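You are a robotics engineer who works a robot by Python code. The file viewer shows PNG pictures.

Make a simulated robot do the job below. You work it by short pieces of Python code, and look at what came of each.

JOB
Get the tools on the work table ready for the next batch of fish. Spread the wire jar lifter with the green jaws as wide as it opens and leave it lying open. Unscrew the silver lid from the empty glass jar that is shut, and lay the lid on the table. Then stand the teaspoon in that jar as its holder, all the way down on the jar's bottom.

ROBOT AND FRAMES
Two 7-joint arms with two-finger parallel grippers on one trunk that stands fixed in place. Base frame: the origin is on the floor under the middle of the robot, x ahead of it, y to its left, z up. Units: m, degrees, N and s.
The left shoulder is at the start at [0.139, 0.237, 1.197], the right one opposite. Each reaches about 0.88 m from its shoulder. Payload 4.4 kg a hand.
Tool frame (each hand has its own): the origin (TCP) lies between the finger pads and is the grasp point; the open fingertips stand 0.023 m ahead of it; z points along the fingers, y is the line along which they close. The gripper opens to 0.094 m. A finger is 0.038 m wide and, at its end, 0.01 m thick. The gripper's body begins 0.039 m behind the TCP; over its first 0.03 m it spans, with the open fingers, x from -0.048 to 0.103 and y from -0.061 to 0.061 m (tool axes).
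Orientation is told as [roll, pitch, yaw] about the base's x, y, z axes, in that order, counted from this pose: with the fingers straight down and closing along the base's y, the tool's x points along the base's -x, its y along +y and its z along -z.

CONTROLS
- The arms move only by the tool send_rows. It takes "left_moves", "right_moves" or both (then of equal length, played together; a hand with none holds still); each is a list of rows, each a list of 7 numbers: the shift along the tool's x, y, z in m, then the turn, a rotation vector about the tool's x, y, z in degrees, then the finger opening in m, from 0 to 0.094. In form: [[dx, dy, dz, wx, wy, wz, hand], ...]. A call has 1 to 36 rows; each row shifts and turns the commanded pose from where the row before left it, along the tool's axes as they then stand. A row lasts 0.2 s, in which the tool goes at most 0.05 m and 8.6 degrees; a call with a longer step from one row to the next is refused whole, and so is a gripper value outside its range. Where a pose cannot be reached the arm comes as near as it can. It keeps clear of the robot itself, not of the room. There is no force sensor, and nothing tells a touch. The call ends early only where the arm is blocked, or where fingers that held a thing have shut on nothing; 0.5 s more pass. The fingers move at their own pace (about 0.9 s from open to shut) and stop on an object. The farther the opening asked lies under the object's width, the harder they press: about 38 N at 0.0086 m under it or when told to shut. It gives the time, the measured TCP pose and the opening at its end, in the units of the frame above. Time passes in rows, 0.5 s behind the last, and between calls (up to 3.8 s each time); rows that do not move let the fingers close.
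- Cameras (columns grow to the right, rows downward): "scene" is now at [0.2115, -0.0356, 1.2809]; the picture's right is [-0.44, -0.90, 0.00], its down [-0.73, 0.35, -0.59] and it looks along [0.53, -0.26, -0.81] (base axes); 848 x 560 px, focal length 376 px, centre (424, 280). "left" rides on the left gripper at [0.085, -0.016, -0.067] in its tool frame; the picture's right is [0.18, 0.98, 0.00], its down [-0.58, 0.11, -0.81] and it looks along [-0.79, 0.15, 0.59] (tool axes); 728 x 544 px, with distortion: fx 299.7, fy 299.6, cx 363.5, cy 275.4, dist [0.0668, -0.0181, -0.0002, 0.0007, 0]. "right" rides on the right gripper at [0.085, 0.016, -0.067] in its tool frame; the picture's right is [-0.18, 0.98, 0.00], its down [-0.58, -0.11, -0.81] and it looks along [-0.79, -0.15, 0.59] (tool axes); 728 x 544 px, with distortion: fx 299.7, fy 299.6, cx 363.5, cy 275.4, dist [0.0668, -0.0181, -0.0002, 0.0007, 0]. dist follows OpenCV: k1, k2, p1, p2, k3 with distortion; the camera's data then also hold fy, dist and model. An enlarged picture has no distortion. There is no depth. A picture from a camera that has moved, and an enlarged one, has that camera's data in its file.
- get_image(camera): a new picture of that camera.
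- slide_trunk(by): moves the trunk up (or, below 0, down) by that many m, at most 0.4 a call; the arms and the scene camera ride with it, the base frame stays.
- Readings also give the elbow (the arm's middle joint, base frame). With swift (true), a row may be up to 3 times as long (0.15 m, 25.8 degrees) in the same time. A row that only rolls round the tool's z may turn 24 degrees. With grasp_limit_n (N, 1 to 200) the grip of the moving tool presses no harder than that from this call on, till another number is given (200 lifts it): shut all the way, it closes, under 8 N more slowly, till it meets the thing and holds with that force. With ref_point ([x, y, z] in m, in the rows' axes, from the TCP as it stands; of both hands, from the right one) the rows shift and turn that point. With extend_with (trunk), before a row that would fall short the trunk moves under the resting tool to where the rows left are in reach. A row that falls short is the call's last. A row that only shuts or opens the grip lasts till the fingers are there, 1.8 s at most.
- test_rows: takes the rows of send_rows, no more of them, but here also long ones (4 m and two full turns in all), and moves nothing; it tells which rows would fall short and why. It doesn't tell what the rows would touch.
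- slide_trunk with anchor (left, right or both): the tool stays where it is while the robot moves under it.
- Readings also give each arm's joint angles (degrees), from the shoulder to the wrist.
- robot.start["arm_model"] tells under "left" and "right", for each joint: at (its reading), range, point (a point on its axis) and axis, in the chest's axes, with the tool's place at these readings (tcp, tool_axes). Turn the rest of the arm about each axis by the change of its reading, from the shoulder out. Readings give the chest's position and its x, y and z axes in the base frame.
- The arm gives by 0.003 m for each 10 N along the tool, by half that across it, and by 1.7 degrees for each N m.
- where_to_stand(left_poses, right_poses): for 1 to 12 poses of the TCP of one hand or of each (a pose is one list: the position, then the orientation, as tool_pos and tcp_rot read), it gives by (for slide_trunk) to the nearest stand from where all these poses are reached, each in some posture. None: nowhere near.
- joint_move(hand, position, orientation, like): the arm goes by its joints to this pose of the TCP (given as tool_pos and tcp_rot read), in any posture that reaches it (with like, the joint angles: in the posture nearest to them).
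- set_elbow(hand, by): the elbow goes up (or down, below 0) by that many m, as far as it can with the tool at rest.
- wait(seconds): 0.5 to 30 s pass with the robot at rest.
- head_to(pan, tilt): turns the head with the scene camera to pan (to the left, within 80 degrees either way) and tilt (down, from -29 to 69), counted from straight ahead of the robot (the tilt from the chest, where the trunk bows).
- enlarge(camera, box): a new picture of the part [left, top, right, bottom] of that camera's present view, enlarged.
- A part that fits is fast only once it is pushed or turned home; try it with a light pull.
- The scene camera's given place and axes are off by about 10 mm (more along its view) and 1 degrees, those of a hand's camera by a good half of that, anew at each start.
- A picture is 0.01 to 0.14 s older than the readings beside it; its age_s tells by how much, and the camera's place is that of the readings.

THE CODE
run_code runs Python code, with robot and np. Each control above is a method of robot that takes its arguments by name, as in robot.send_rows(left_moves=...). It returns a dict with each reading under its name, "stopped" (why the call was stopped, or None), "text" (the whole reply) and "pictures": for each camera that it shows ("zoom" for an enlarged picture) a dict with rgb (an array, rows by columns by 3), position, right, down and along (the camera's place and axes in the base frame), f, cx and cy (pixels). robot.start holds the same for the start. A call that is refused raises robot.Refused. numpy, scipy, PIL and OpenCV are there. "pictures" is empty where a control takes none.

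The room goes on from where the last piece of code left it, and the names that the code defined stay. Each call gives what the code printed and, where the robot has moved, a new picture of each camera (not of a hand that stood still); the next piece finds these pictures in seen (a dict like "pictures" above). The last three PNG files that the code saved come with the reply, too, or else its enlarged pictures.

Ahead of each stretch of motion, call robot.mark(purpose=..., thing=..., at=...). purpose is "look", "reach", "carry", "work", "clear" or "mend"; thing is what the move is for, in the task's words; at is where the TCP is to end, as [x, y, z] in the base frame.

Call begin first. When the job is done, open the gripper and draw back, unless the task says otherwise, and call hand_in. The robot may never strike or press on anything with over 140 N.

Request:
begin()

```text
The code runs in /workdir/runs/start0.
time_s: 0.0
left_tool_pos: [0.5248, -0.0696, 1.1121]
left_tcp_rot: [-0.1, -0.1, 0.0]
left_width: 0.0942
left_joint angles: [101.5, 31.0, -62.0, 102.8, -86.6, 100.6, -86.6]
left_elbow: [0.5135, 0.273, 1.2096]
right_tool_pos: [0.3227, -0.42, 1.0721]
right_tcp_rot: [-0.1, 0.0, 0.0]
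right_width: 0.094
right_joint angles: [-26.0, 78.9, 52.7, 143.8, -81.9, 102.4, -139.7]
right_elbow: [0.0433, -0.6135, 1.1551]
trunk travel left (down, up): [-0.191, 0.198]
chest position: [0.0937, 0.0006, 1.1827]
chest axes: [[0.97, 0.0, -0.243], [0.0, 1.0, 0.0], [0.243, 0.0, 0.97]]
head pan, tilt: [-25.8, 54.2]
at 0 s; pictures: scene, right, left
```

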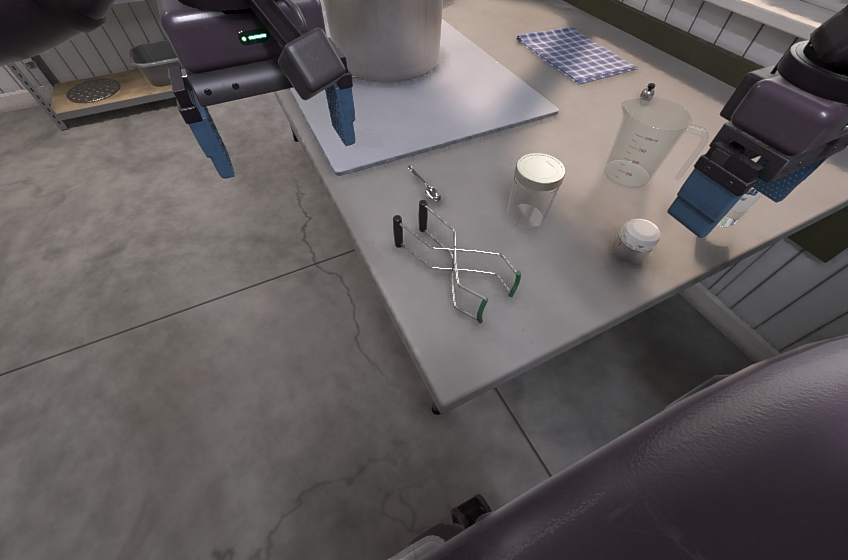

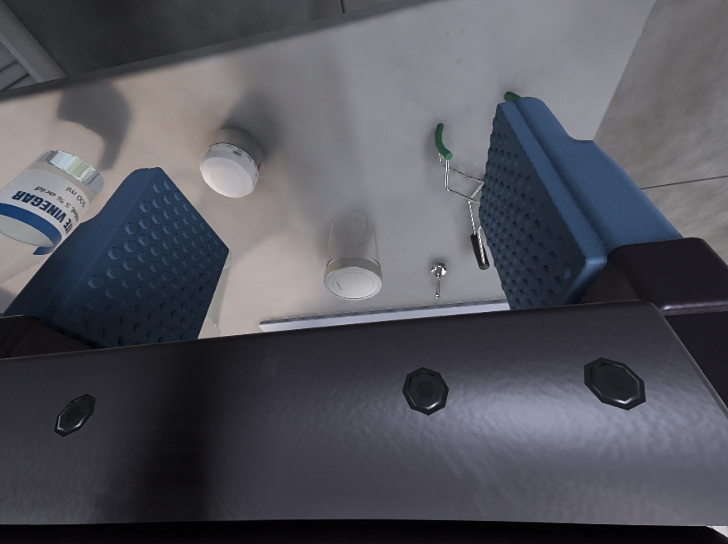

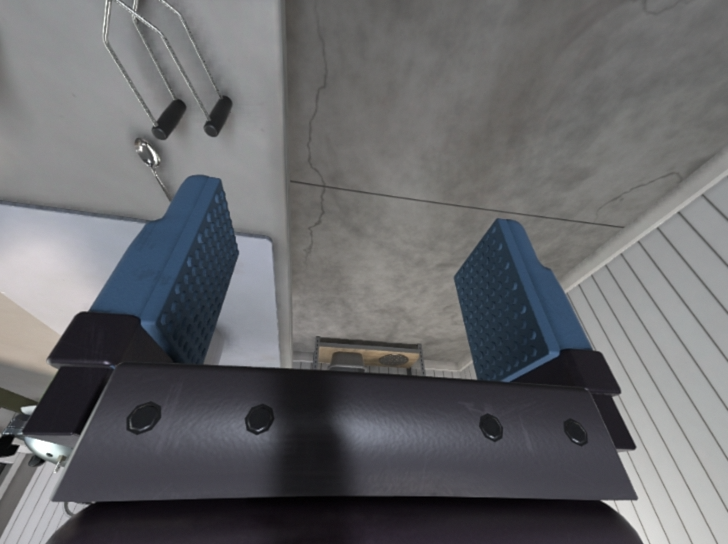

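```python
import json
print(robot.start.keys())
for k,v in robot.start.items():
    if k!='pictures': print(k, v)
for c,p in robot.start['pictures'].items():
    print(c,{k:v for k,v in p.items() if k!='rgb'})
z1=robot.enlarge(camera='scene',box=[370,180,550,340])
z2=robot.enlarge(camera='scene',box=[480,130,690,280])
z3=robot.enlarge(camera='scene',box=[380,140,480,220])
print(z1['text'])
print({k:v for k,v in z1['pictures']['zoom'].items() if k!='rgb'})
```

```text
dict_keys(['stopped', 'text', 'time_s', 'left_tool_pos', 'left_tcp_rot', 'left_width', 'left_joint angles', 'left_elbow', 'right_tool_pos', 'right_tcp_rot', 'right_width', 'right_joint angles', 'right_elbow', 'trunk travel left (down, up)', 'chest position', 'chest axes', 'head pan, tilt', 'pictures', 'arm_model'])
stopped None
text time_s: 0.0
left_tool_pos: [0.5248, -0.0696, 1.1121]
left_tcp_rot: [-0.1, -0.1, 0.0]
left_width: 0.0942
left_joint angles: [101.5, 31.0, -62.0, 102.8, -86.6, 100.6, -86.6]
left_elbow: [0.5135, 0.273, 1.2096]
right_tool_pos: [0.3227, -0.42, 1.0721]
right_tcp_rot: [-0.1, 0.0, 0.0]
right_width: 0.094
right_joint angles: [-26.0, 78.9, 52.7, 143.8, -81.9, 102.4, -139.7]
right_elbow: [0.0433, -0.6135, 1.1551]
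trunk travel left (down, up): [-0.191, 0.198]
chest position: [0.0937, 0.0006, 1.1827]
chest axes: [[0.97, 0.0, -0.243], [0.0, 1.0, 0.0], [0.243, 0.0, 0.97]]
head pan, tilt: [-25.8, 54.2]
time_s 0.0
left_tool_pos [0.5248, -0.0696, 1.1121]
left_tcp_rot [-0.1, -0.1, 0.0]
left_width 0.0942
left_joint angles [101.5, 31.0, -62.0, 102.8, -86.6, 100.6, -86.6]
left_elbow [0.5135, 0.273, 1.2096]
right_tool_pos [0.3227, -0.42, 1.0721]
right_tcp_rot [-0.1, 0.0, 0.0]
right_width 0.094
right_joint angles [-26.0, 78.9, 52.7, 143.8, -81.9, 102.4, -139.7]
right_elbow [0.0433, -0.6135, 1.1551]
trunk travel left (down, up) [-0.191, 0.198]
chest position [0.0937, 0.0006, 1.1827]
chest axes [[0.97, 0.0, -0.243], [0.0, 1.0, 0.0], [0.243, 0.0, 0.97]]
head pan, tilt [-25.8, 54.2]
arm_model {'left': {'at': [101.48, 31.02, -62.0, 102.82, -86.59, 100.58, -86.63], 'range': [[-66.0, 170.0], [-23.0, 147.0], [-147.0, 147.0], [2.0, 144.0], [-164.0, 164.0], [-115.0, 115.0], [-172.0, 172.0]], 'point': [[0.02, 0.1708, 0.0], [0.0414, 0.237, 0.025], [0.1483, 0.2563, 0.0537], [0.4013, 0.2705, 0.1277], [0.4204, 0.1605, 0.1554], [0.3968, -0.0701, 0.1939], [0.4101, -0.0702, 0.1406]], 'axis': [[0.0, -0.9553, -0.2955], [-0.199, -0.2896, 0.9362], [-0.9516, -0.1713, -0.2552], [0.2857, -0.1864, -0.94], [0.1005, 0.9813, -0.1641], [0.9683, -0.0586, 0.2426], [-0.2431, 0.0, 0.97]], 'slides': [False, False, False, False, False, False, False], 'tcp': [0.4361, -0.0702, 0.0368], 'tool_axes': [[-0.97, -0.0001, -0.2431], [-0.0001, 1.0, -0.0001], [0.2431, 0.0, -0.97]]}, 'right': {'at': [-26.02, 78.94, 52.71, 143.76, -81.85, 102.39, -139.75], 'range': [[-66.0, 170.0], [-23.0, 147.0], [-147.0, 147.0], [2.0, 144.0], [-164.0, 164.0], [-115.0, 115.0], [-172.0, 172.0]], 'point': [[0.02, -0.1708, 0.0], [0.0104, -0.2441, 0.0021], [-0.0129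, -0.3528, -0.0143], [-0.0403, -0.6143, -0.038], [0.0518, -0.569, 0.014], [0.2095, -0.4207, 0.1055], [0.2229, -0.4207, 0.0521]], 'axis': [[0.0, -0.9553, 0.2955], [-0.8986, 0.1297, 0.4192], [-0.2076, -0.9673, -0.1459], [-0.4807, -0.029, 0.8764], [0.6712, 0.631, 0.389], [-0.6268, 0.7633, -0.1568], [0.2426, -0.0001, -0.9701]], 'slides': [False, False, False, False, False, False, False], 'tcp': [0.2488, -0.4207, -0.0517], 'tool_axes': [[-0.9701, 0.0001, -0.2426], [0.0002, 1.0, 0.0], [0.2426, -0.0001, -0.9701]]}}
scene {'position': array([ 0.2115, -0.0356,  1.2809]), 'right': array([-0.4356, -0.9001,  0.    ]), 'down': array([-0.7298,  0.3532, -0.5853]), 'along': array([ 0.5269, -0.255 , -0.8108]), 'f': 375.5, 'cx': 424.0, 'cy': 280.0, 'age_s': 0.044}
right {'position': array([ 0.2375, -0.4051,  1.1406]), 'right': array([0.1826, 0.9832, 0.    ]), 'down': array([ 0.5808, -0.1078,  0.8069]), 'along': array([ 0.7933, -0.1474, -0.5907]), 'f': 299.7, 'cx': 363.5, 'cy': 275.4, 'fy': 299.6, 'dist': array([ 0.0668, -0.0181, -0.0002,  0.0007,  0.    ]), 'model': 'radial', 'age_s': 0.036}
left {'position': array([ 0.4398, -0.0862,  1.1807]), 'right': array([-1.846e-01,  9.828e-01, -8.000e-04]), 'down': array([0.5808, 0.1098, 0.8065]), 'along': array([ 0.7928,  0.1484, -0.5912]), 'f': 299.7, 'cx': 363.5, 'cy': 275.4, 'fy': 299.6, 'dist': array([ 0.0668, -0.0181, -0.0002,  0.0007,  0.    ]), 'model': 'radial', 'age_s': 0.032}
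3.50 times; it has an f, cx and cy of its own
{'position': array([ 0.2115, -0.0356,  1.2809]), 'right': array([-0.4356, -0.9001,  0.    ]), 'down': array([-0.7298,  0.3532, -0.5853]), 'along': array([ 0.5269, -0.255 , -0.8108]), 'f': 1314.2, 'cx': 298.0, 'cy': 350.0, 'age_s': 0.044}
at 0 s; pictures: 002_zoom.png, 003_zoom.png, 004_zoom.png
```

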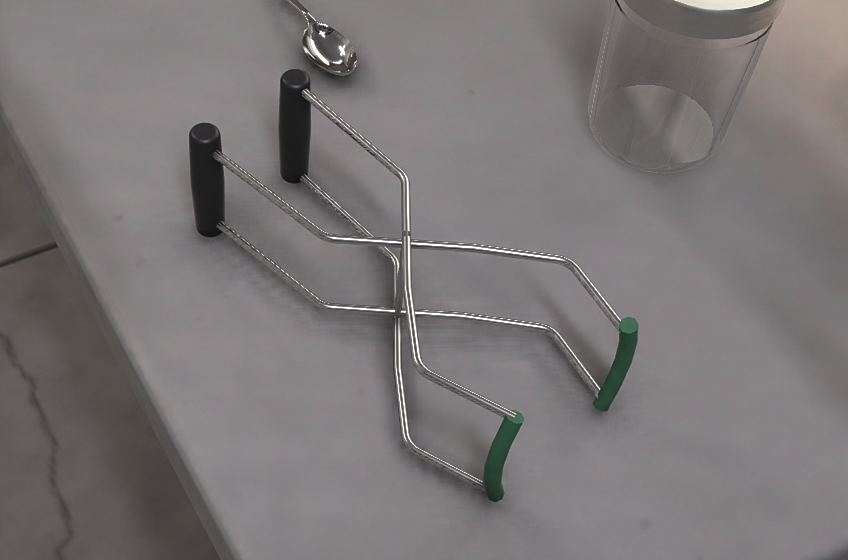

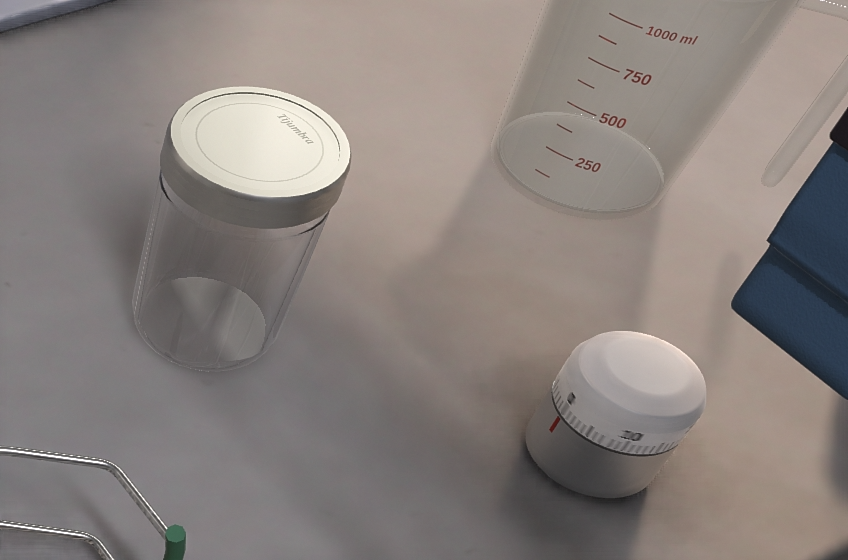

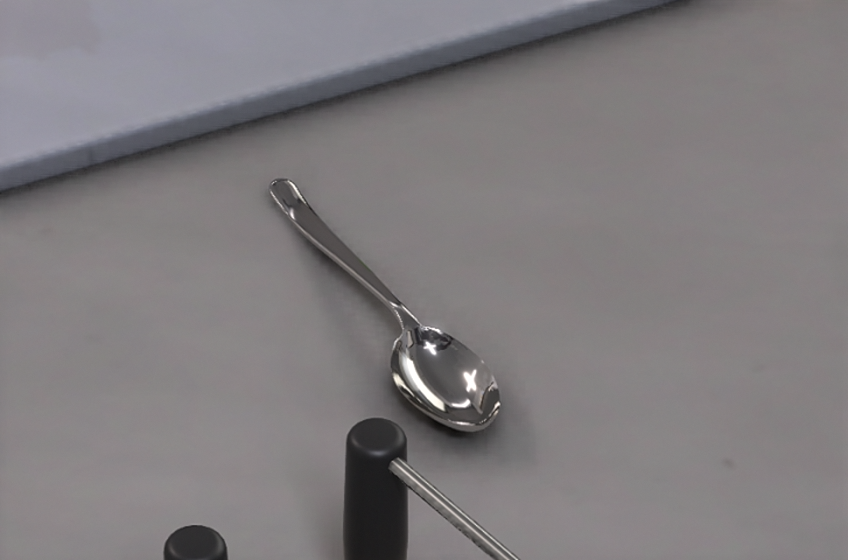

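```python
zs_lift=z1['pictures']['zoom']; zs_jar=z2['pictures']['zoom']; zs_spoon=z3['pictures']['zoom']
zl=robot.enlarge(camera='left',box=[60,0,300,200])['pictures']['zoom']
zr=robot.enlarge(camera='right',box=[390,80,560,310])['pictures']['zoom']
zr2=robot.enlarge(camera='right',box=[290,190,460,320])['pictures']['zoom']
for z in (zs_lift,zs_jar,zs_spoon,zl,zr,zr2): print({k:v for k,v in z.items() if k!='rgb'}, z['rgb'].shape)
```

```text
{'position': array([ 0.2115, -0.0356,  1.2809]), 'right': array([-0.4356, -0.9001,  0.    ]), 'down': array([-0.7298,  0.3532, -0.5853]), 'along': array([ 0.5269, -0.255 , -0.8108]), 'f': 1314.2, 'cx': 298.0, 'cy': 350.0, 'age_s': 0.044} (560, 848, 3)
{'position': array([ 0.2115, -0.0356,  1.2809]), 'right': array([-0.4356, -0.9001,  0.    ]), 'down': array([-0.7298,  0.3532, -0.5853]), 'along': array([ 0.5269, -0.255 , -0.8108]), 'f': 1401.8, 'cx': -177.1, 'cy': 560.0, 'age_s': 0.044} (560, 848, 3)
{'position': array([ 0.2115, -0.0356,  1.2809]), 'right': array([-0.4356, -0.9001,  0.    ]), 'down': array([-0.7298,  0.3532, -0.5853]), 'along': array([ 0.5269, -0.255 , -0.8108]), 'f': 2628.4, 'cx': 382.0, 'cy': 980.0, 'age_s': 0.044} (560, 848, 3)
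{'position': array([ 0.4398, -0.0862,  1.1807]), 'right': array([-1.846e-01,  9.828e-01, -8.000e-04]), 'down': array([0.5808, 0.1098, 0.8065]), 'along': array([ 0.7928,  0.1484, -0.5912]), 'f': 846.1, 'cx': 859.5, 'cy': 745.9, 'age_s': 0.032} (543, 728, 3)
{'position': array([ 0.2375, -0.4051,  1.1406]), 'right': array([0.1826, 0.9832, 0.    ]), 'down': array([ 0.5808, -0.1078,  0.8069]), 'along': array([ 0.7933, -0.1474, -0.5907]), 'f': 722.2, 'cx': 102.2, 'cy': 459.4, 'age_s': 0.036} (543, 728, 3)
{'position': array([ 0.2375, -0.4051,  1.1406]), 'right': array([0.1826, 0.9832, 0.    ]), 'down': array([ 0.5808, -0.1078,  0.8069]), 'along': array([ 0.7933, -0.1474, -0.5907]), 'f': 1256.3, 'cx': 316.6, 'cy': 356.1, 'age_s': 0.036} (543, 728, 3)
at 0 s; pictures: 005_zoom.png, 006_zoom.png, 007_zoom.png
```

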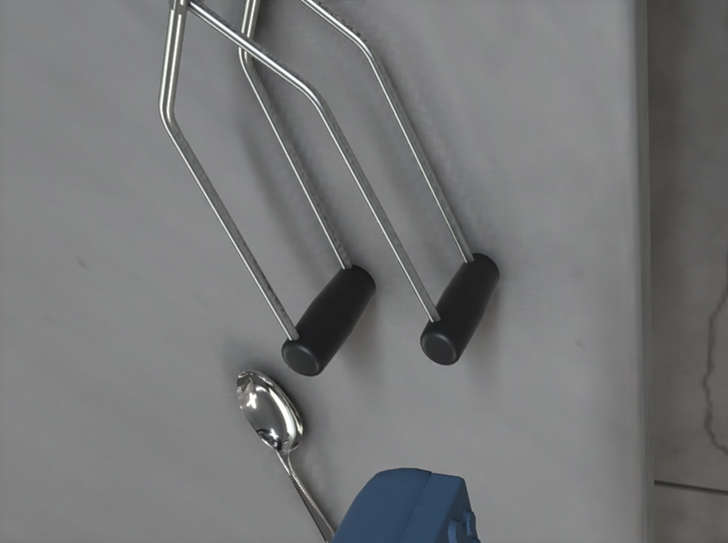

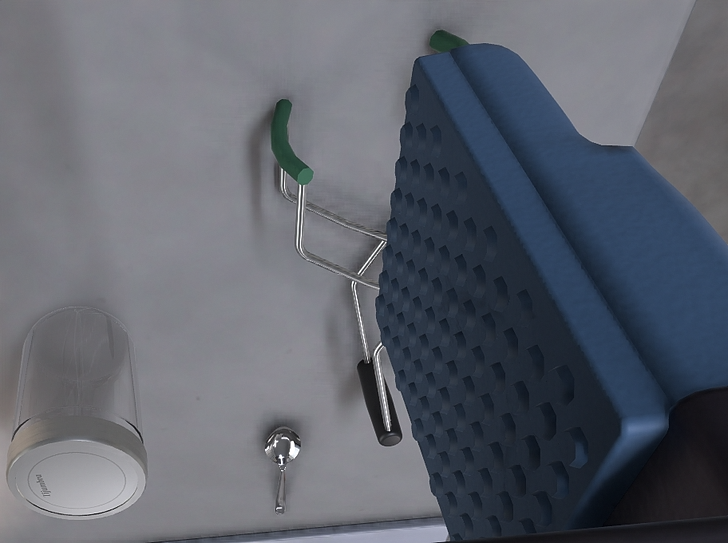

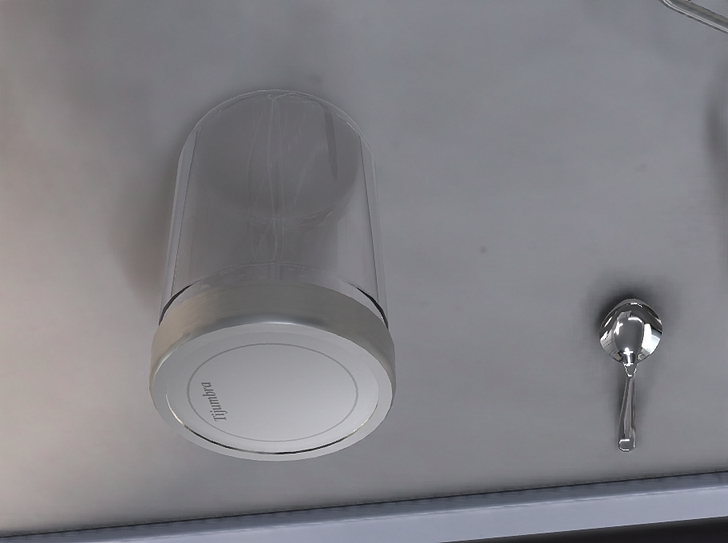

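```python
import cv2
from scipy.spatial.transform import Rotation as Rot
np.set_printoptions(precision=4,suppress=True,linewidth=160)
def ray(p,uv):
    u,v=uv
    if 'dist' in p and p.get('dist') is not None:
        K=np.array([[p['f'],0,p['cx']],[0,p.get('fy',p['f']),p['cy']],[0,0,1]])
        x,y=cv2.undistortPoints(np.array([[[u,v]]],float),K,np.array(p['dist'],float))[0,0]
    else:
        x=(u-p['cx'])/p['f']; y=(v-p['cy'])/p['f']
    d=np.array(p['along'])+x*np.array(p['right'])+y*np.array(p['down'])
    return np.array(p['position']),d/np.linalg.norm(d)
def proj(p,X):
    X=np.atleast_2d(X)-np.array(p['position'])
    c=np.stack([X@p['right'],X@p['down'],X@p['along']],1)
    x=c[:,0]/c[:,2]; y=c[:,1]/c[:,2]
    if 'dist' in p and p.get('dist') is not None:
        k1,k2,p1,p2,k3=p['dist']; r2=x*x+y*y
        s=1+k1*r2+k2*r2**2+k3*r2**3
        x,y=x*s+2*p1*x*y+p2*(r2+2*x*x),y*s+p1*(r2+2*y*y)+2*p2*x*y
    return np.stack([p['cx']+p['f']*x,p['cy']+p.get('fy',p['f'])*y],1)
def tri(*obs):
    A=np.zeros((3,3));b=np.zeros(3);rs=[ray(p,uv) for p,uv in obs]
    for o,d in rs:
        M=np.eye(3)-np.outer(d,d);A+=M;b+=M@o
    X=np.linalg.solve(A,b)
    return X,[round(float(np.linalg.norm(np.cross(X-o,d))),4) for o,d in rs]
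def onz(p,uv,z):
    o,d=ray(p,uv); return o+d*(z-o[2])/d[2]
print('handle far(right) top',tri((zs_lift,(295,77)),(zl,(300,358)),(zr,(391,439))))
print('handle near(left) top',tri((zs_lift,(204,132)),(zl,(438,348))))
print('handle R wire top',tri((zs_lift,(305,92)),(zl,(294,338))))
print('handle R wire bot',tri((zs_lift,(303,177)),(zl,(348,266)),(zr,(366,360))))
print('handle L wire top',tri((zs_lift,(217,156)),(zl,(436,319))))
print('handle L wire bot',tri((zs_lift,(220,225)),(zl,(469,260))))
print('pivot top',tri((zs_lift,(407,240)),(zl,(180,0))))
print('jaw R top',tri((zs_lift,(629,325)),(zr,(304,176))))
print('jaw R bot',tri((zs_lift,(601,405)),(zr,(284,104))))
print('spoon tip',tri((zs_spoon,(279,182)),(zr2,(626,450))))
print('spoon neck',tri((zs_spoon,(402,313)),(zr2,(630,370)),(zl,(284,458))))
print('spoon bowl tip',tri((zs_spoon,(484,428)),(zr2,(633,299)),(zl,(243,371))))
print('lid centre',tri((zs_jar,(260,141)),(zr2,(272,392))))
print('lid T',tri((zs_jar,(281,117)),(zr2,(218,420))))
print('lid a',tri((zs_jar,(310,141)),(zr2,(207,384))))
```

```text
handle far(right) top (array([ 0.6764, -0.274 ,  0.8212]), [0.019, 0.0163, 0.003])
handle near(left) top (array([ 0.6594, -0.2139,  0.8206]), [0.017, 0.017])
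handle R wire top (array([ 0.652 , -0.2639,  0.8368]), [0.0175, 0.0175])
handle R wire bot (array([ 0.672 , -0.2771,  0.7479]), [0.0187, 0.017, 0.002])
handle L wire top (array([ 0.6569, -0.2191,  0.8033]), [0.0169, 0.0169])
handle L wire bot (array([ 0.6582, -0.2195,  0.7476]), [0.0172, 0.0172])
pivot top (array([ 0.5501, -0.2677,  0.8271]), [0.0168, 0.0168])
jaw R top (array([ 0.479 , -0.3386,  0.7849]), [0.0001, 0.0001])
jaw R bot (array([ 0.4785, -0.339 ,  0.7138]), [0.0016, 0.0016])
spoon tip (array([ 0.9062, -0.334 ,  0.7232]), [0.0138, 0.0138])
spoon neck (array([ 0.7851, -0.338 ,  0.7586]), [0.0224, 0.0059, 0.0171])
spoon bowl tip (array([ 0.73  , -0.3381,  0.7579]), [0.0229, 0.0038, 0.0193])
lid centre (array([ 0.6534, -0.4987,  0.8341]), [0.011, 0.011])
lid T (array([ 0.6688, -0.5249,  0.8326]), [0.0131, 0.0131])
lid a (array([ 0.6445, -0.5243,  0.8323]), [0.0115, 0.0115])
at 0 s; pictures: none, as the robot has not moved
```

```python
from PIL import Image
S0=robot.start['pictures']
R0=np.diag([-1.,1,-1])
def Rof(rpy): return Rot.from_euler('xyz',rpy,degrees=True).as_matrix()@R0
def rpyof(R): return Rot.from_matrix(R@R0.T).as_euler('xyz',degrees=True)
za=robot.enlarge(camera='scene',box=[160,40,380,190])['pictures']['zoom']
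zb=robot.enlarge(camera='scene',box=[650,120,830,250])['pictures']['zoom']
def drawtool(p,pos,rpy,w,name):
    im=p['rgb'].copy();R=Rof(rpy)
    for sy in(-1,1):
        for sx in (-1,1):
            for dy in (0,0.01):
                X=np.array(pos)+R@np.array([sx*0.019,sy*(w/2+dy),0.023])
                u,v=proj(p,X)[0];cv2.circle(im,(int(u),int(v)),3,(255,0,0) if dy==0 else (0,255,0),-1)
    Image.fromarray(im).save(name)
st=robot.start
drawtool(za,st['left_tool_pos'],st['left_tcp_rot'],0.094,'a.png')
drawtool(zb,st['right_tool_pos'],st['right_tcp_rot'],0.094,'b.png')
drawtool(S0['left'],st['left_tool_pos'],st['left_tcp_rot'],0.094,'c.png')
```

```text
at 0 s; pictures: a.png, b.png, c.png
```

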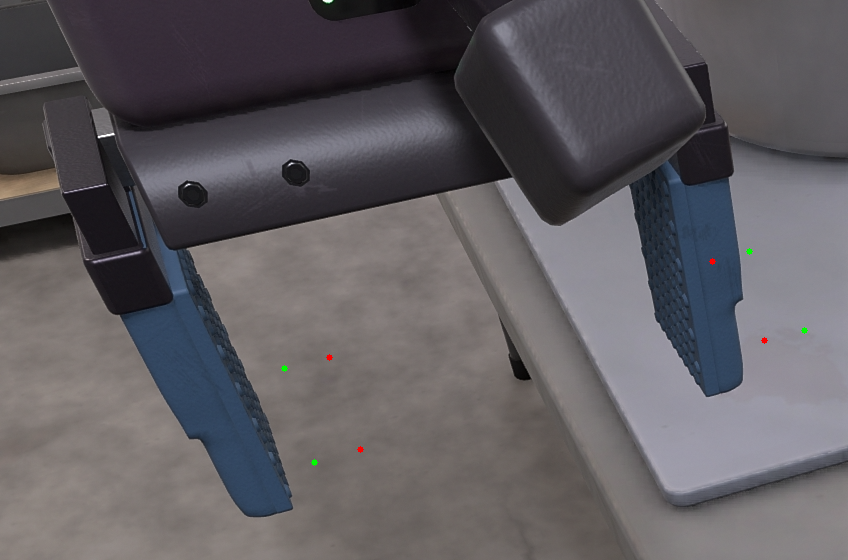

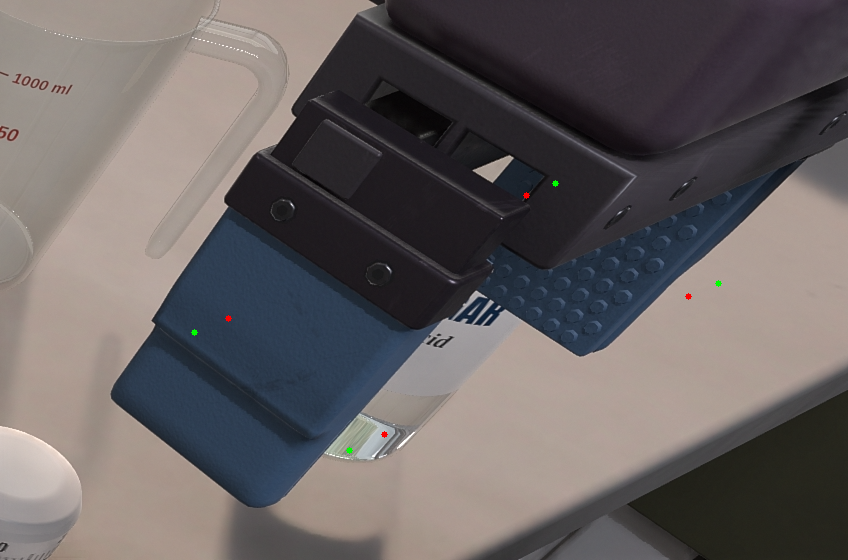

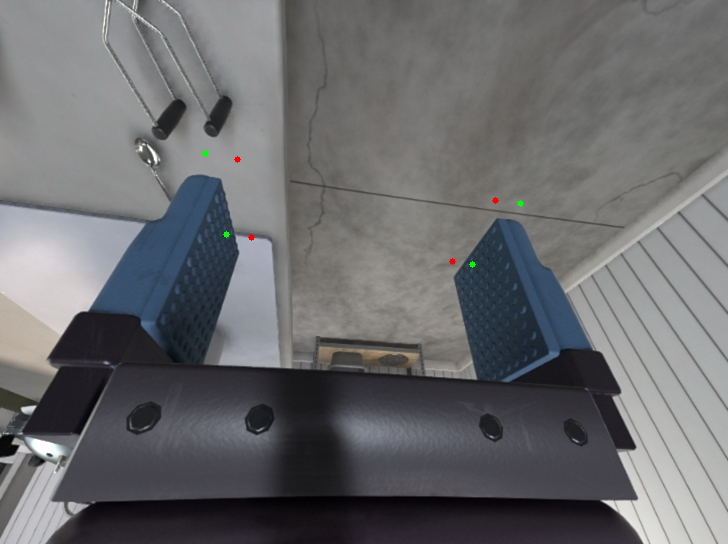

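```python
Z={}
def zoom(name,cam,box):
    Z[name]=robot.enlarge(camera=cam,box=box)['pictures']['zoom']; Z[name]['cam']=cam
    return Z[name]
for n,p,c in (('s_lift',zs_lift,'scene'),('s_jar',zs_jar,'scene'),('s_spoon',zs_spoon,'scene'),('l1',zl,'left'),('r1',zr,'right'),('r2',zr2,'right'),('sa',za,'scene'),('sb',zb,'scene'),('S',S0['scene'],'scene'),('L',S0['left'],'left'),('R',S0['right'],'right')):
    Z[n]=p; p['cam']=c
zoom('l2','left',[100,160,340,340])
zoom('l3','left',[420,200,640,450])
zoom('l4','left',[60,330,300,510])
```

```text
at 0 s; pictures: 010_zoom.png, 011_zoom.png, 012_zoom.png
```

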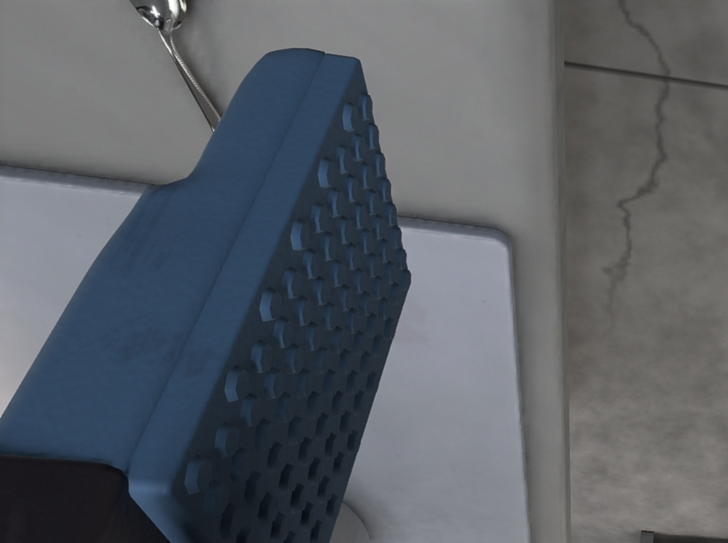

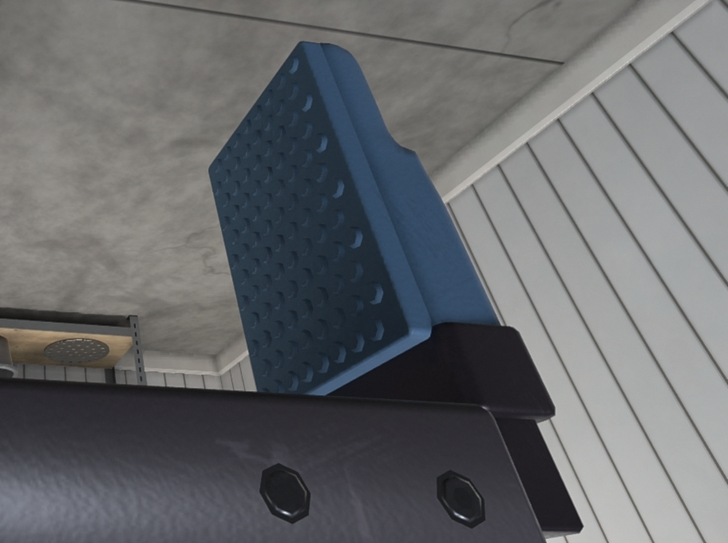

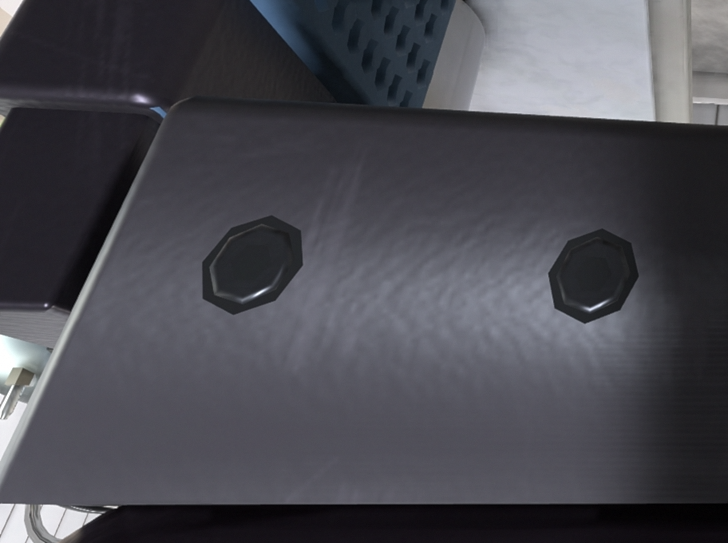

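```python
zoom('r3','right',[40,110,320,345])
zoom('r4','right',[380,280,680,440])
zoom('r5','right',[0,340,180,470])
```

```text
at 0 s; pictures: 013_zoom.png, 014_zoom.png, 015_zoom.png
```

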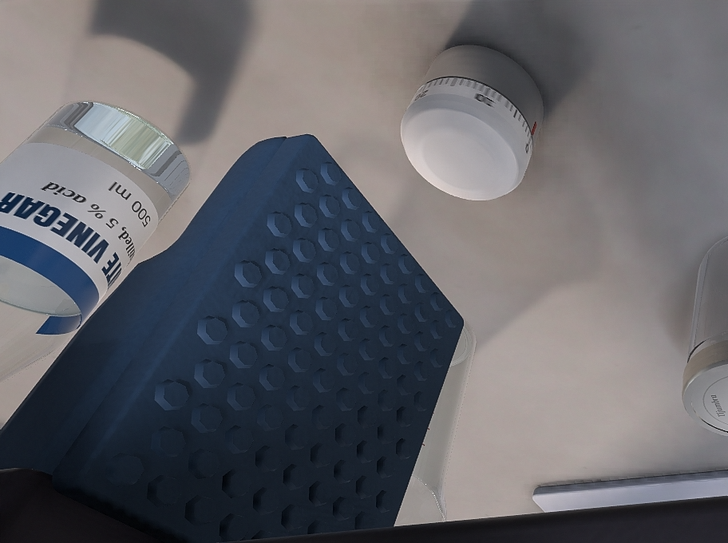

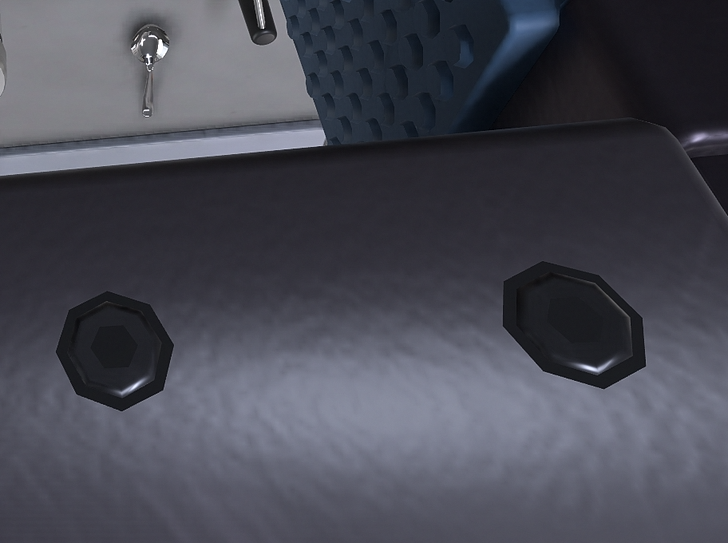

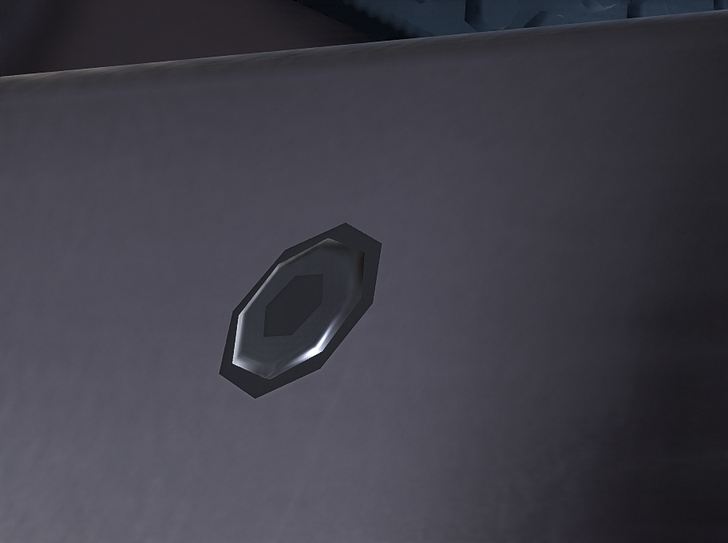

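```python
zoom('s1','scene',[270,150,400,290])
zoom('s2','scene',[500,60,720,200])
zoom('s3','scene',[380,300,640,470])
```

```text
at 0 s; pictures: 016_zoom.png, 017_zoom.png, 018_zoom.png
```

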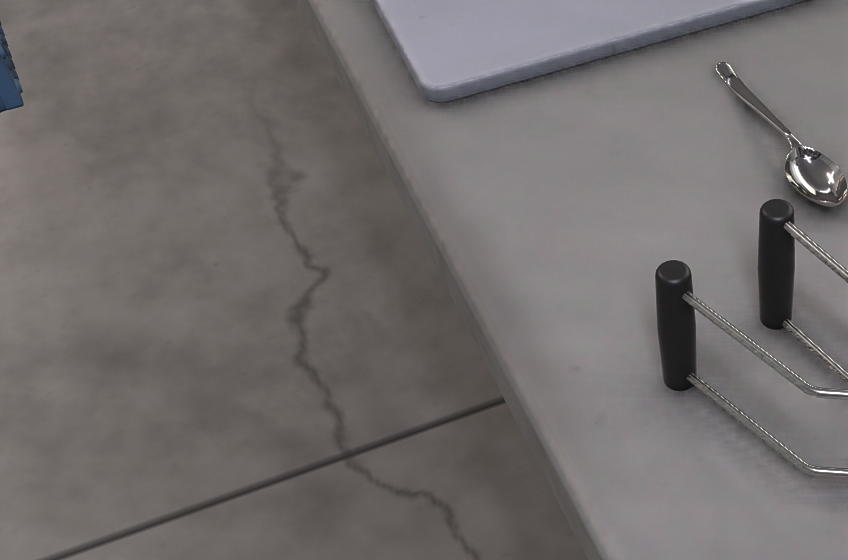

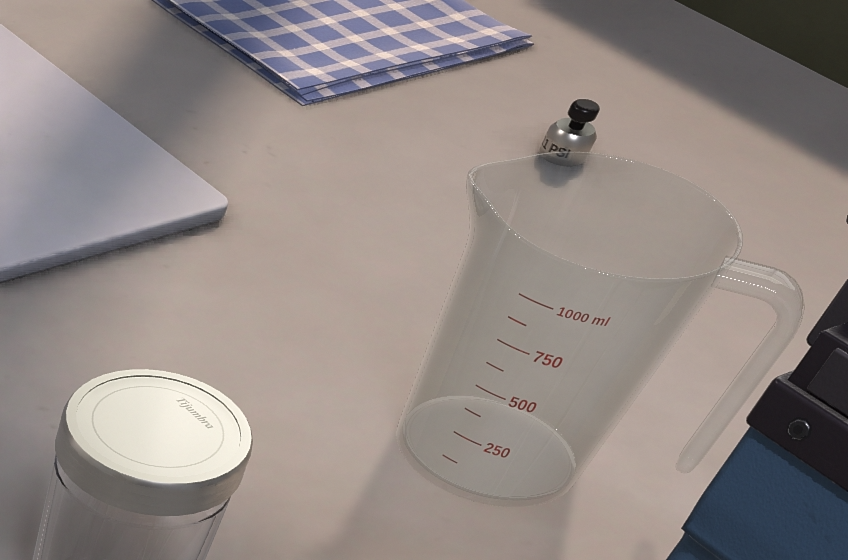

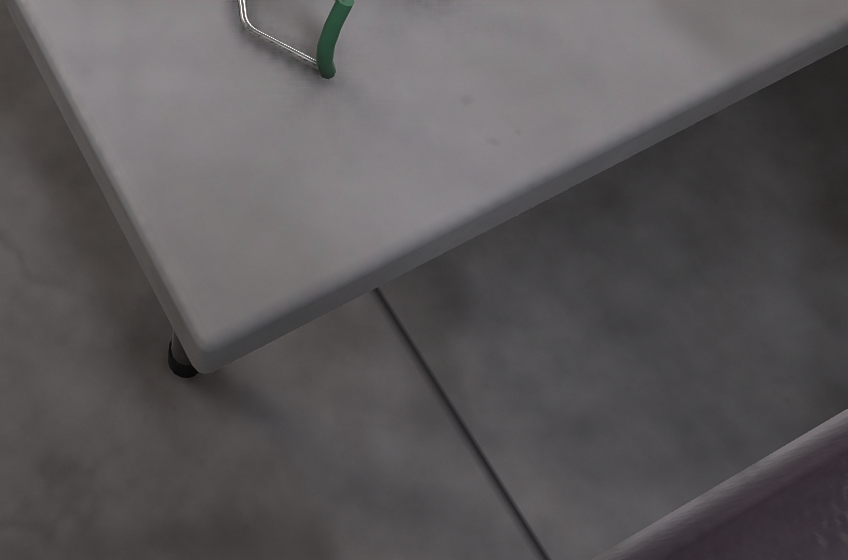

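```python
from scipy.optimize import least_squares
CAL={c:np.zeros(6) for c in('scene','left','right')}
def corr(p,c6=None):
    if c6 is None: c6=CAL[p['cam']]
    M=np.stack([p['right'],p['down'],p['along']],1)
    q=dict(p); q['position']=np.array(p['position'])+M@c6[:3]
    M2=M@Rot.from_rotvec(c6[3:]).as_matrix()
    q['right'],q['down'],q['along']=M2.T
    return q
TL=(np.array(st['left_tool_pos']),Rof([0,0,0])); TR=(np.array(st['right_tool_pos']),Rof([0,0,0]))
# tool features: name -> function of params
def toolpt(name,tp):
    a,zt,yo,xs,y1,y2,zs=tp
    k,sx,sy=name
    if k=='tip': return np.array([sx*a,sy*(0.047+yo),zt])
    if k=='si': return np.array([xs,sy*y1,zs])
    if k=='so': return np.array([xs,sy*y2,zs])
TOBS=[('l2',TL,('tip',1,-1),(359,59)),('l2',TL,('tip',-1,-1),(411,277)),('l3',TL,('tip',1,1),(302,41)),('l3',TL,('tip',-1,1),(209,169)),
('l3',TL,('si',1,1),(285,493)),('l3',TL,('so',1,1),(461,499)),('l4',TL,('so',1,-1),(252,265)),('l4',TL,('si',1,-1),(593,276)),
('r3',TR,('tip',1,-1),(312,134)),('r3',TR,('tip',-1,-1),(464,321)),('r1',TR,('tip',1,1),(415,58)),
('r4',TR,('si',1,1),(115,351)),('r4',TR,('so',1,1),(574,325)),('r5',TR,('si',1,-1),(301,310)),
('sa',TL,('tip',1,1),(292,510)),('sa',TL,('tip',1,-1),(707,396)),('sa',TL,('tip',-1,-1),(656,317)),('sa',TL,('so',1,1),(193,194)),('sa',TL,('si',1,1),(296,172)),
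('sb',TR,('tip',1,-1),(581,356)),('sb',TR,('so',1,1),(618,217)),('sb',TR,('si',1,1),(683,188)),('sb',TR,('si',1,-1),(833,124))]
WOBS={
'hR_top':[('s_lift',(295,77)),('l1',(300,358)),('r1',(391,439))],
'hL_top':[('s_lift',(204,131)),('l1',(438,348))],
'hR_wt':[('s_lift',(305,92)),('l1',(294,338))],
'hR_wb':[('s_lift',(303,177)),('l1',(348,266))],
'hL_wt':[('s_lift',(217,156)),('l1',(436,319))],
'hL_wb':[('s_lift',(220,225)),('l1',(469,260))],
'bR_t':[('s_lift',(405,175)),('l1',(166,115))],
'bL_t':[('s_lift',(327,238)),('l1',(318,98))],
'bR_b':[('s_lift',(396,260)),('l1',(244,57)),('r1',(353,281))],
'bL_b':[('s_lift',(324,306)),('l1',(366,46))],
'jR_top':[('s_lift',(629,325)),('r1',(304,176))],
'jbR_t':[('s_lift',(569,261)),('r1',(299,254))],
'sp_tip':[('s_spoon',(279,181)),('r2',(626,450))],
'sp_neck':[('s_spoon',(398,306)),('r2',(630,374)),('l1',(285,458))],
'lidc':[('s_jar',(259,141)),('r2',(272,393))],
'lidT':[('s_jar',(281,117)),('r2',(219,418))],
'lida':[('s_jar',(309,141)),('r2',(207,385))],
'crack':[('s1',(346,455)),('l2',(667,78))],
'crack2':[('s1',(327,272)),('l2',(620,204))],
'boardL':[('s1',(431,89)),('l2',(506,240))],
'boardR':[('s2',(227,204)),('r3',(533,497))],
'red':[('s_jar',(555,424)),('r3',(534,129))],
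'spot':[('s_spoon',(728,463)),('r2',(484,250)),('l1',(81,263))],
'spot2':[('s1',(575,369)),('l1',(580,343))],
}
names=list(WOBS)
def unpack(x):
    cal={c:x[6*i:6*i+6] for i,c in enumerate(('scene','left','right'))}
    return cal,x[18:25],{n:x[25+3*i:28+3*i] for i,n in enumerate(names)}
def res(x,verbose=False):
    cal,tp,P=unpack(x);r=[]
    C={n:corr(p,cal[p['cam']]) for n,p in Z.items()}
    for c,s in(('scene',1),('left',.6),('right',.6)):
        r+=list(cal[c]/(s*np.array([.008,.008,.02,.015,.015,.015])))
    r+=list((tp-np.array([.018,.023,0,.02,.025,.05,-.045]))/np.array([.001,.001,.001,.02,.02,.02,.02]))
    for z,T,nm,uv in TOBS:
        X=T[0]+T[1]@toolpt(nm,tp)
        d=np.linalg.norm(X-C[z]['position'])
        e=(proj(C[z],X)[0]-uv)/Z[z]['f']; sig=np.hypot(.001,.0004/d)
        r+=list(e/sig)
        if verbose: print(z,nm,e*d*1000)
    for n in names:
        for z,uv in WOBS[n]:
            e=(proj(C[z],P[n])[0]-uv)/Z[z]['f']; r+=list(e/.0015)
            if verbose: print(n,z,e*1000)
    r+=[P['crack'][2]/.002,P['crack2'][2]/.002,(P['spot'][2]-P['spot2'][2])/.0005,(P['boardL'][2]-P['boardR'][2])/.001,(P['hR_top'][2]-P['hL_top'][2])/.001]
    return np.array(r)
x0=np.r_[np.zeros(18),[.018,.023,0,.02,.025,.05,-.045],np.concatenate([tri(*[(Z[z],uv) for z,uv in WOBS[n]])[0] for n in names])]
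sol=least_squares(res,x0,loss='soft_l1',x_scale=0.01)
cal,tp,P=unpack(sol.x);res(sol.x,True)
print(sol.cost,tp)
for c in cal: print(c,cal[c][:3],np.degrees(cal[c][3:]))
cov=np.linalg.inv(sol.jac.T@sol.jac);sd=np.sqrt(np.diag(cov))
for i,n in enumerate(names): print(n,P[n],sd[25+3*i:28+3*i])
CAL.update(cal)
```

```text
l2 ('tip', 1, -1) [ 0.0733 -0.2442]
l2 ('tip', -1, -1) [-0.0683  0.4366]
l3 ('tip', 1, 1) [-0.0645  0.0038]
l3 ('tip', -1, 1) [ 0.0027 -0.0616]
l3 ('si', 1, 1) [0.022  0.0602]
l3 ('so', 1, 1) [0.0195 0.0888]
l4 ('so', 1, -1) [-0.0043 -0.1607]
l4 ('si', 1, -1) [ 0.0063 -0.0878]
r3 ('tip', 1, -1) [-0.1355  0.0208]
r3 ('tip', -1, -1) [-0.0942  0.0065]
r1 ('tip', 1, 1) [0.108  0.1619]
r4 ('si', 1, 1) [ 0.0444 -0.0469]
r4 ('so', 1, 1) [ 0.0082 -0.0801]
r5 ('si', 1, -1) [0.0578 0.0028]
sa ('tip', 1, 1) [ 0.0968 -0.488 ]
sa ('tip', 1, -1) [-0.2341  0.2491]
sa ('tip', -1, -1) [0.1287 0.4961]
sa ('so', 1, 1) [-0.0247 -0.1789]
sa ('si', 1, 1) [-0.0405  0.0303]
sb ('tip', 1, -1) [-0.1044  0.1397]
sb ('so', 1, 1) [ 0.0636 -0.0789]
sb ('si', 1, 1) [0.1187 0.0781]
sb ('si', 1, -1) [-0.0743 -0.154 ]
hR_top s_lift [0.7762 0.7473]
hR_top l1 [0.0562 0.2422]
hR_top r1 [0.1943 0.3457]
hL_top s_lift [0.679  0.1588]
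hL_top l1 [0.2432 0.1475]
hR_wt s_lift [ 0.3401 -0.3755]
hR_wt l1 [ 0.2176 -0.1192]
hR_wb s_lift [-0.1296  0.115 ]
hR_wb l1 [-0.0818  0.0323]
hL_wt s_lift [ 0.2784 -0.2035]
hL_wt l1 [ 0.1685 -0.0456]
hL_wb s_lift [ 0.4465 -0.2799]
hL_wb l1 [ 0.2638 -0.0497]
bR_t s_lift [-0.977   1.1402]
bR_t l1 [-0.4839  0.2616]
bL_t s_lift [-0.5354  0.4349]
bL_t l1 [-0.2783  0.0955]
bR_b s_lift [-0.5284  0.6195]
bR_b l1 [ 0.1086 -0.4164]
bR_b r1 [-0.3204  1.1302]
bL_b s_lift [ 0.1997 -0.1453]
bL_b l1 [ 0.1082 -0.0288]
jR_top s_lift [-0.0455 -0.1694]
jR_top r1 [-0.0037 -0.0927]
jbR_t s_lift [-0.2437 -1.8894]
jbR_t r1 [ 0.0075 -0.7893]
sp_tip s_spoon [ 0.0097 -0.3178]
sp_tip r2 [ 0.0473 -0.2616]
sp_neck s_spoon [2.4541 2.2543]
sp_neck r2 [ 0.6194 -0.7632]
sp_neck l1 [-0.2363  3.2184]
lidc s_jar [-0.0241  0.724 ]
lidc r2 [-0.0835  0.4656]
lidT s_jar [ 0.0151 -0.2597]
lidT r2 [ 0.0359 -0.1782]
lida s_jar [-0.0033  0.0842]
lida r2 [-0.0107  0.0567]
crack s1 [ 0.1367 -0.2685]
crack l2 [ 0.2118 -0.1318]
crack2 s1 [-0.5116 -0.4335]
crack2 l2 [-0.2426 -0.5603]
boardL s1 [-1.5663  0.9538]
boardL l2 [-1.1287  0.2005]
boardR s2 [ 0.2195 -0.5797]
boardR r3 [ 0.2108 -0.4327]
red s_jar [-0.111  -0.4403]
red r3 [-0.0078 -0.2356]
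spot s_spoon [ 0.0723 -0.6856]
spot r2 [-0.41    0.5678]
spot l1 [ 0.5485 -0.7326]
spot2 s1 [-0.0449 -0.8759]
spot2 l1 [ 0.1764 -0.3471]
17.53827878703695 [ 0.0185  0.023   0.0006  0.0261  0.0215  0.0392 -0.0478]
scene [ 0.0081 -0.0084 -0.0014] [0.7546 1.0476 0.2585]
left [ 0.0024 -0.0077  0.0058] [-0.0446 -0.1057  0.2682]
right [0.0106 0.0049 0.0255] [0.644  0.0443 0.2595]
hR_top [ 0.6676 -0.2785  0.8318] [0.0019 0.0011 0.0024]
hL_top [ 0.6527 -0.2209  0.8319] [0.0019 0.001  0.0026]
hR_wt [ 0.663  -0.2817  0.8252] [0.0036 0.0026 0.0048]
hR_wb [ 0.6614 -0.2804  0.7646] [0.0035 0.0025 0.0052]
hL_wt [ 0.6497 -0.2256  0.8156] [0.0034 0.0019 0.0047]
hL_wb [ 0.6474 -0.2245  0.767 ] [0.0034 0.0019 0.0052]
bR_t [ 0.585  -0.2952  0.8293] [0.0024 0.0026 0.0043]
bL_t [ 0.575  -0.2484  0.8178] [0.0021 0.0017 0.0038]
bR_b [ 0.5862 -0.2964  0.7651] [0.0017 0.0011 0.0024]
bL_b [ 0.5728 -0.2477  0.7694] [0.0022 0.0017 0.004 ]
jR_top [ 0.4634 -0.3414  0.8276] [0.0013 0.0008 0.0021]
jbR_t [ 0.5103 -0.3416  0.8234] [0.0016 0.0009 0.0024]
sp_tip [ 0.8576 -0.339   0.7633] [0.0049 0.0018 0.0043]
sp_neck [ 0.7699 -0.3393  0.7747] [0.0033 0.0016 0.0034]
lidc [ 0.6102 -0.479   0.8785] [0.0025 0.0017 0.0026]
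lidT [ 0.6216 -0.5008  0.8782] [0.0027 0.0019 0.0027]
lida [ 0.5993 -0.4993  0.8797] [0.0025 0.0018 0.0027]
crack [ 1.35   -0.1004 -0.    ] [0.0077 0.0036 0.002 ]
crack2 [ 1.6373 -0.1629 -0.    ] [0.0101 0.0042 0.002 ]
boardL [ 0.8932 -0.1816  0.7725] [0.0073 0.0018 0.0062]
boardR [ 0.888  -0.7824  0.7724] [0.0087 0.0074 0.0062]
red [ 0.4582 -0.5678  0.7906] [0.002  0.0025 0.0035]
spot [ 0.6834 -0.4018  0.7614] [0.0024 0.0016 0.0029]
spot2 [ 0.6814 -0.1796  0.7614] [0.0022 0.0009 0.0029]
at 0 s; pictures: none, as the robot has not moved
```

```python
def C(n): return corr(Z[n])
TZ=0.760
for n,uv,z in (('hR',(295,77),.832),('hL',(204,131),.832),('piv_t',(407,237),.826),('piv_b',(399,313),.767),('bR',(405,175),.827),('bL',(327,238),.819),('jbR',(569,261),.823),('jbL',(418,368),.823),('jR',(629,325),.828),('jL',(514,418),.828),('jLb',(495,495),.762),('jRb',(601,405),.762),('hLb',(209,229),.761),('hRb',(293,176),.761)):
    print(n,onz(C('s_lift'),uv,z))
print('edges',[onz(C('s3'),uv,TZ) for uv in((203,352),(20,0),(840,25))],onz(C('s1'),(325,0),TZ))
print('timer',onz(C('s_jar'),(634,368),.815),tri((C('s_jar'),(634,370)),(C('r3'),(460,156))))
print('jug bottom',[onz(C('s2'),uv,TZ) for uv in((488,450),(400,430),(577,470))])
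print('vinegar',onz(C('r3'),(120,160),TZ))
# lid circle
pts_s=[(171,128),(200,94),(240,86),(300,99),(340,130),(350,160),(325,188),(280,197),(220,184),(185,158)]
pts_r=[(151,390),(170,350),(215,329),(272,321),(330,332),(375,361),(392,395),(370,433),(330,453),(272,461),(215,451),(170,424)]
def fitcirc(P2):
    P2=np.array(P2)[:,:2];A=np.c_[2*P2,np.ones(len(P2))];s=np.linalg.lstsq(A,(P2**2).sum(1),rcond=None)[0]
    r=np.sqrt(s[2]+s[0]**2+s[1]**2);return s[:2],r,np.std(np.linalg.norm(P2-s[:2],axis=1))
print(fitcirc([onz(C('s_jar'),uv,.8785) for uv in pts_s]),fitcirc([onz(C('r2'),uv,.8785) for uv in pts_r]))
def circ(c,r,z,n=90):
    t=np.linspace(0,2*np.pi,n);return np.c_[c[0]+r*np.cos(t),c[1]+r*np.sin(t),np.full(n,z)]
def draw(p,curves,name):
    im=np.ascontiguousarray(p['rgb'].copy())
    for i,cv in enumerate(curves):
        for u,v in proj(p,cv):
            if abs(u)<5000 and abs(v)<5000: cv2.circle(im,(int(round(u)),int(round(v))),1,[(255,0,0),(0,255,0),(0,128,255),(255,255,0)][i%4],-1)
    Image.fromarray(im).save(name)
J=np.array([.6102,-.479])
cs=[circ(J,.040,.8785),circ(J,.040,.8605),circ(J,.038,.762)]
draw(C('s_jar'),cs,'a.png');draw(C('r2'),cs,'b.png')
for nm,kw in (('L lid',dict(left_poses=[[.61,-.479,.886,0,0,0]])),('L lifter',dict(left_poses=[[.62,-.265,.82,0,0,15]])),('R spoon',dict(right_poses=[[.85,-.339,.785,0,0,0]])),('R spoon 20',dict(right_poses=[[.85,-.339,.785,0,20,0]])),('R spoon 35',dict(right_poses=[[.85,-.339,.79,0,35,0]])),('R jar',dict(right_poses=[[.597,-.479,.815,0,90,180]])),('L lid2',dict(left_poses=[[.55,-.43,.886,0,0,0]])),('L lid3',dict(left_poses=[[.40,-.43,.886,0,0,0]]))):
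    print(nm,robot.where_to_stand(**kw)['text'])
```

```text
hR [ 0.6683 -0.2782  0.832 ]
hL [ 0.6529 -0.2205  0.832 ]
piv_t [ 0.553  -0.2792  0.826 ]
piv_b [ 0.5538 -0.2803  0.767 ]
bR [ 0.5875 -0.2975  0.827 ]
bL [ 0.5743 -0.2483  0.819 ]
jbR [ 0.5092 -0.3411  0.823 ]
jbL [ 0.4869 -0.2476  0.823 ]
jR [ 0.4631 -0.3411  0.828 ]
jL [ 0.4436 -0.2687  0.828 ]
jLb [ 0.4444 -0.2701  0.762 ]
jRb [ 0.4645 -0.3428  0.762 ]
hLb [ 0.6524 -0.2197  0.761 ]
hRb [ 0.6677 -0.2775  0.761 ]
edges [array([ 0.3511, -0.1503,  0.76  ]), array([ 0.5523, -0.1515,  0.76  ]), array([ 0.3527, -0.5224,  0.76  ])] [ 1.0156 -0.1577  0.76  ]
timer [ 0.4562 -0.6015  0.815 ] (array([ 0.4558, -0.6041,  0.811 ]), [0.0014, 0.0014])
jug bottom [array([ 0.624 , -0.7651,  0.76  ]), array([ 0.6606, -0.7318,  0.76  ]), array([ 0.5881, -0.7981,  0.76  ])]
vinegar [ 0.4484 -0.8429  0.76  ]
(array([ 0.6114, -0.4806]), np.float64(0.04122722992987503), np.float64(0.0006391602169773029)) (array([ 0.6118, -0.4794]), np.float64(0.041727803363041126), np.float64(0.0005454516220979301))
L lid by: None
L lifter by: -0.1
R spoon by: -0.1
R spoon 20 by: None
R spoon 35 by: None
R jar by: 0.0
L lid2 by: None
L lid3 by: None
at 0 s; pictures: scene, a.png, b.png
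```

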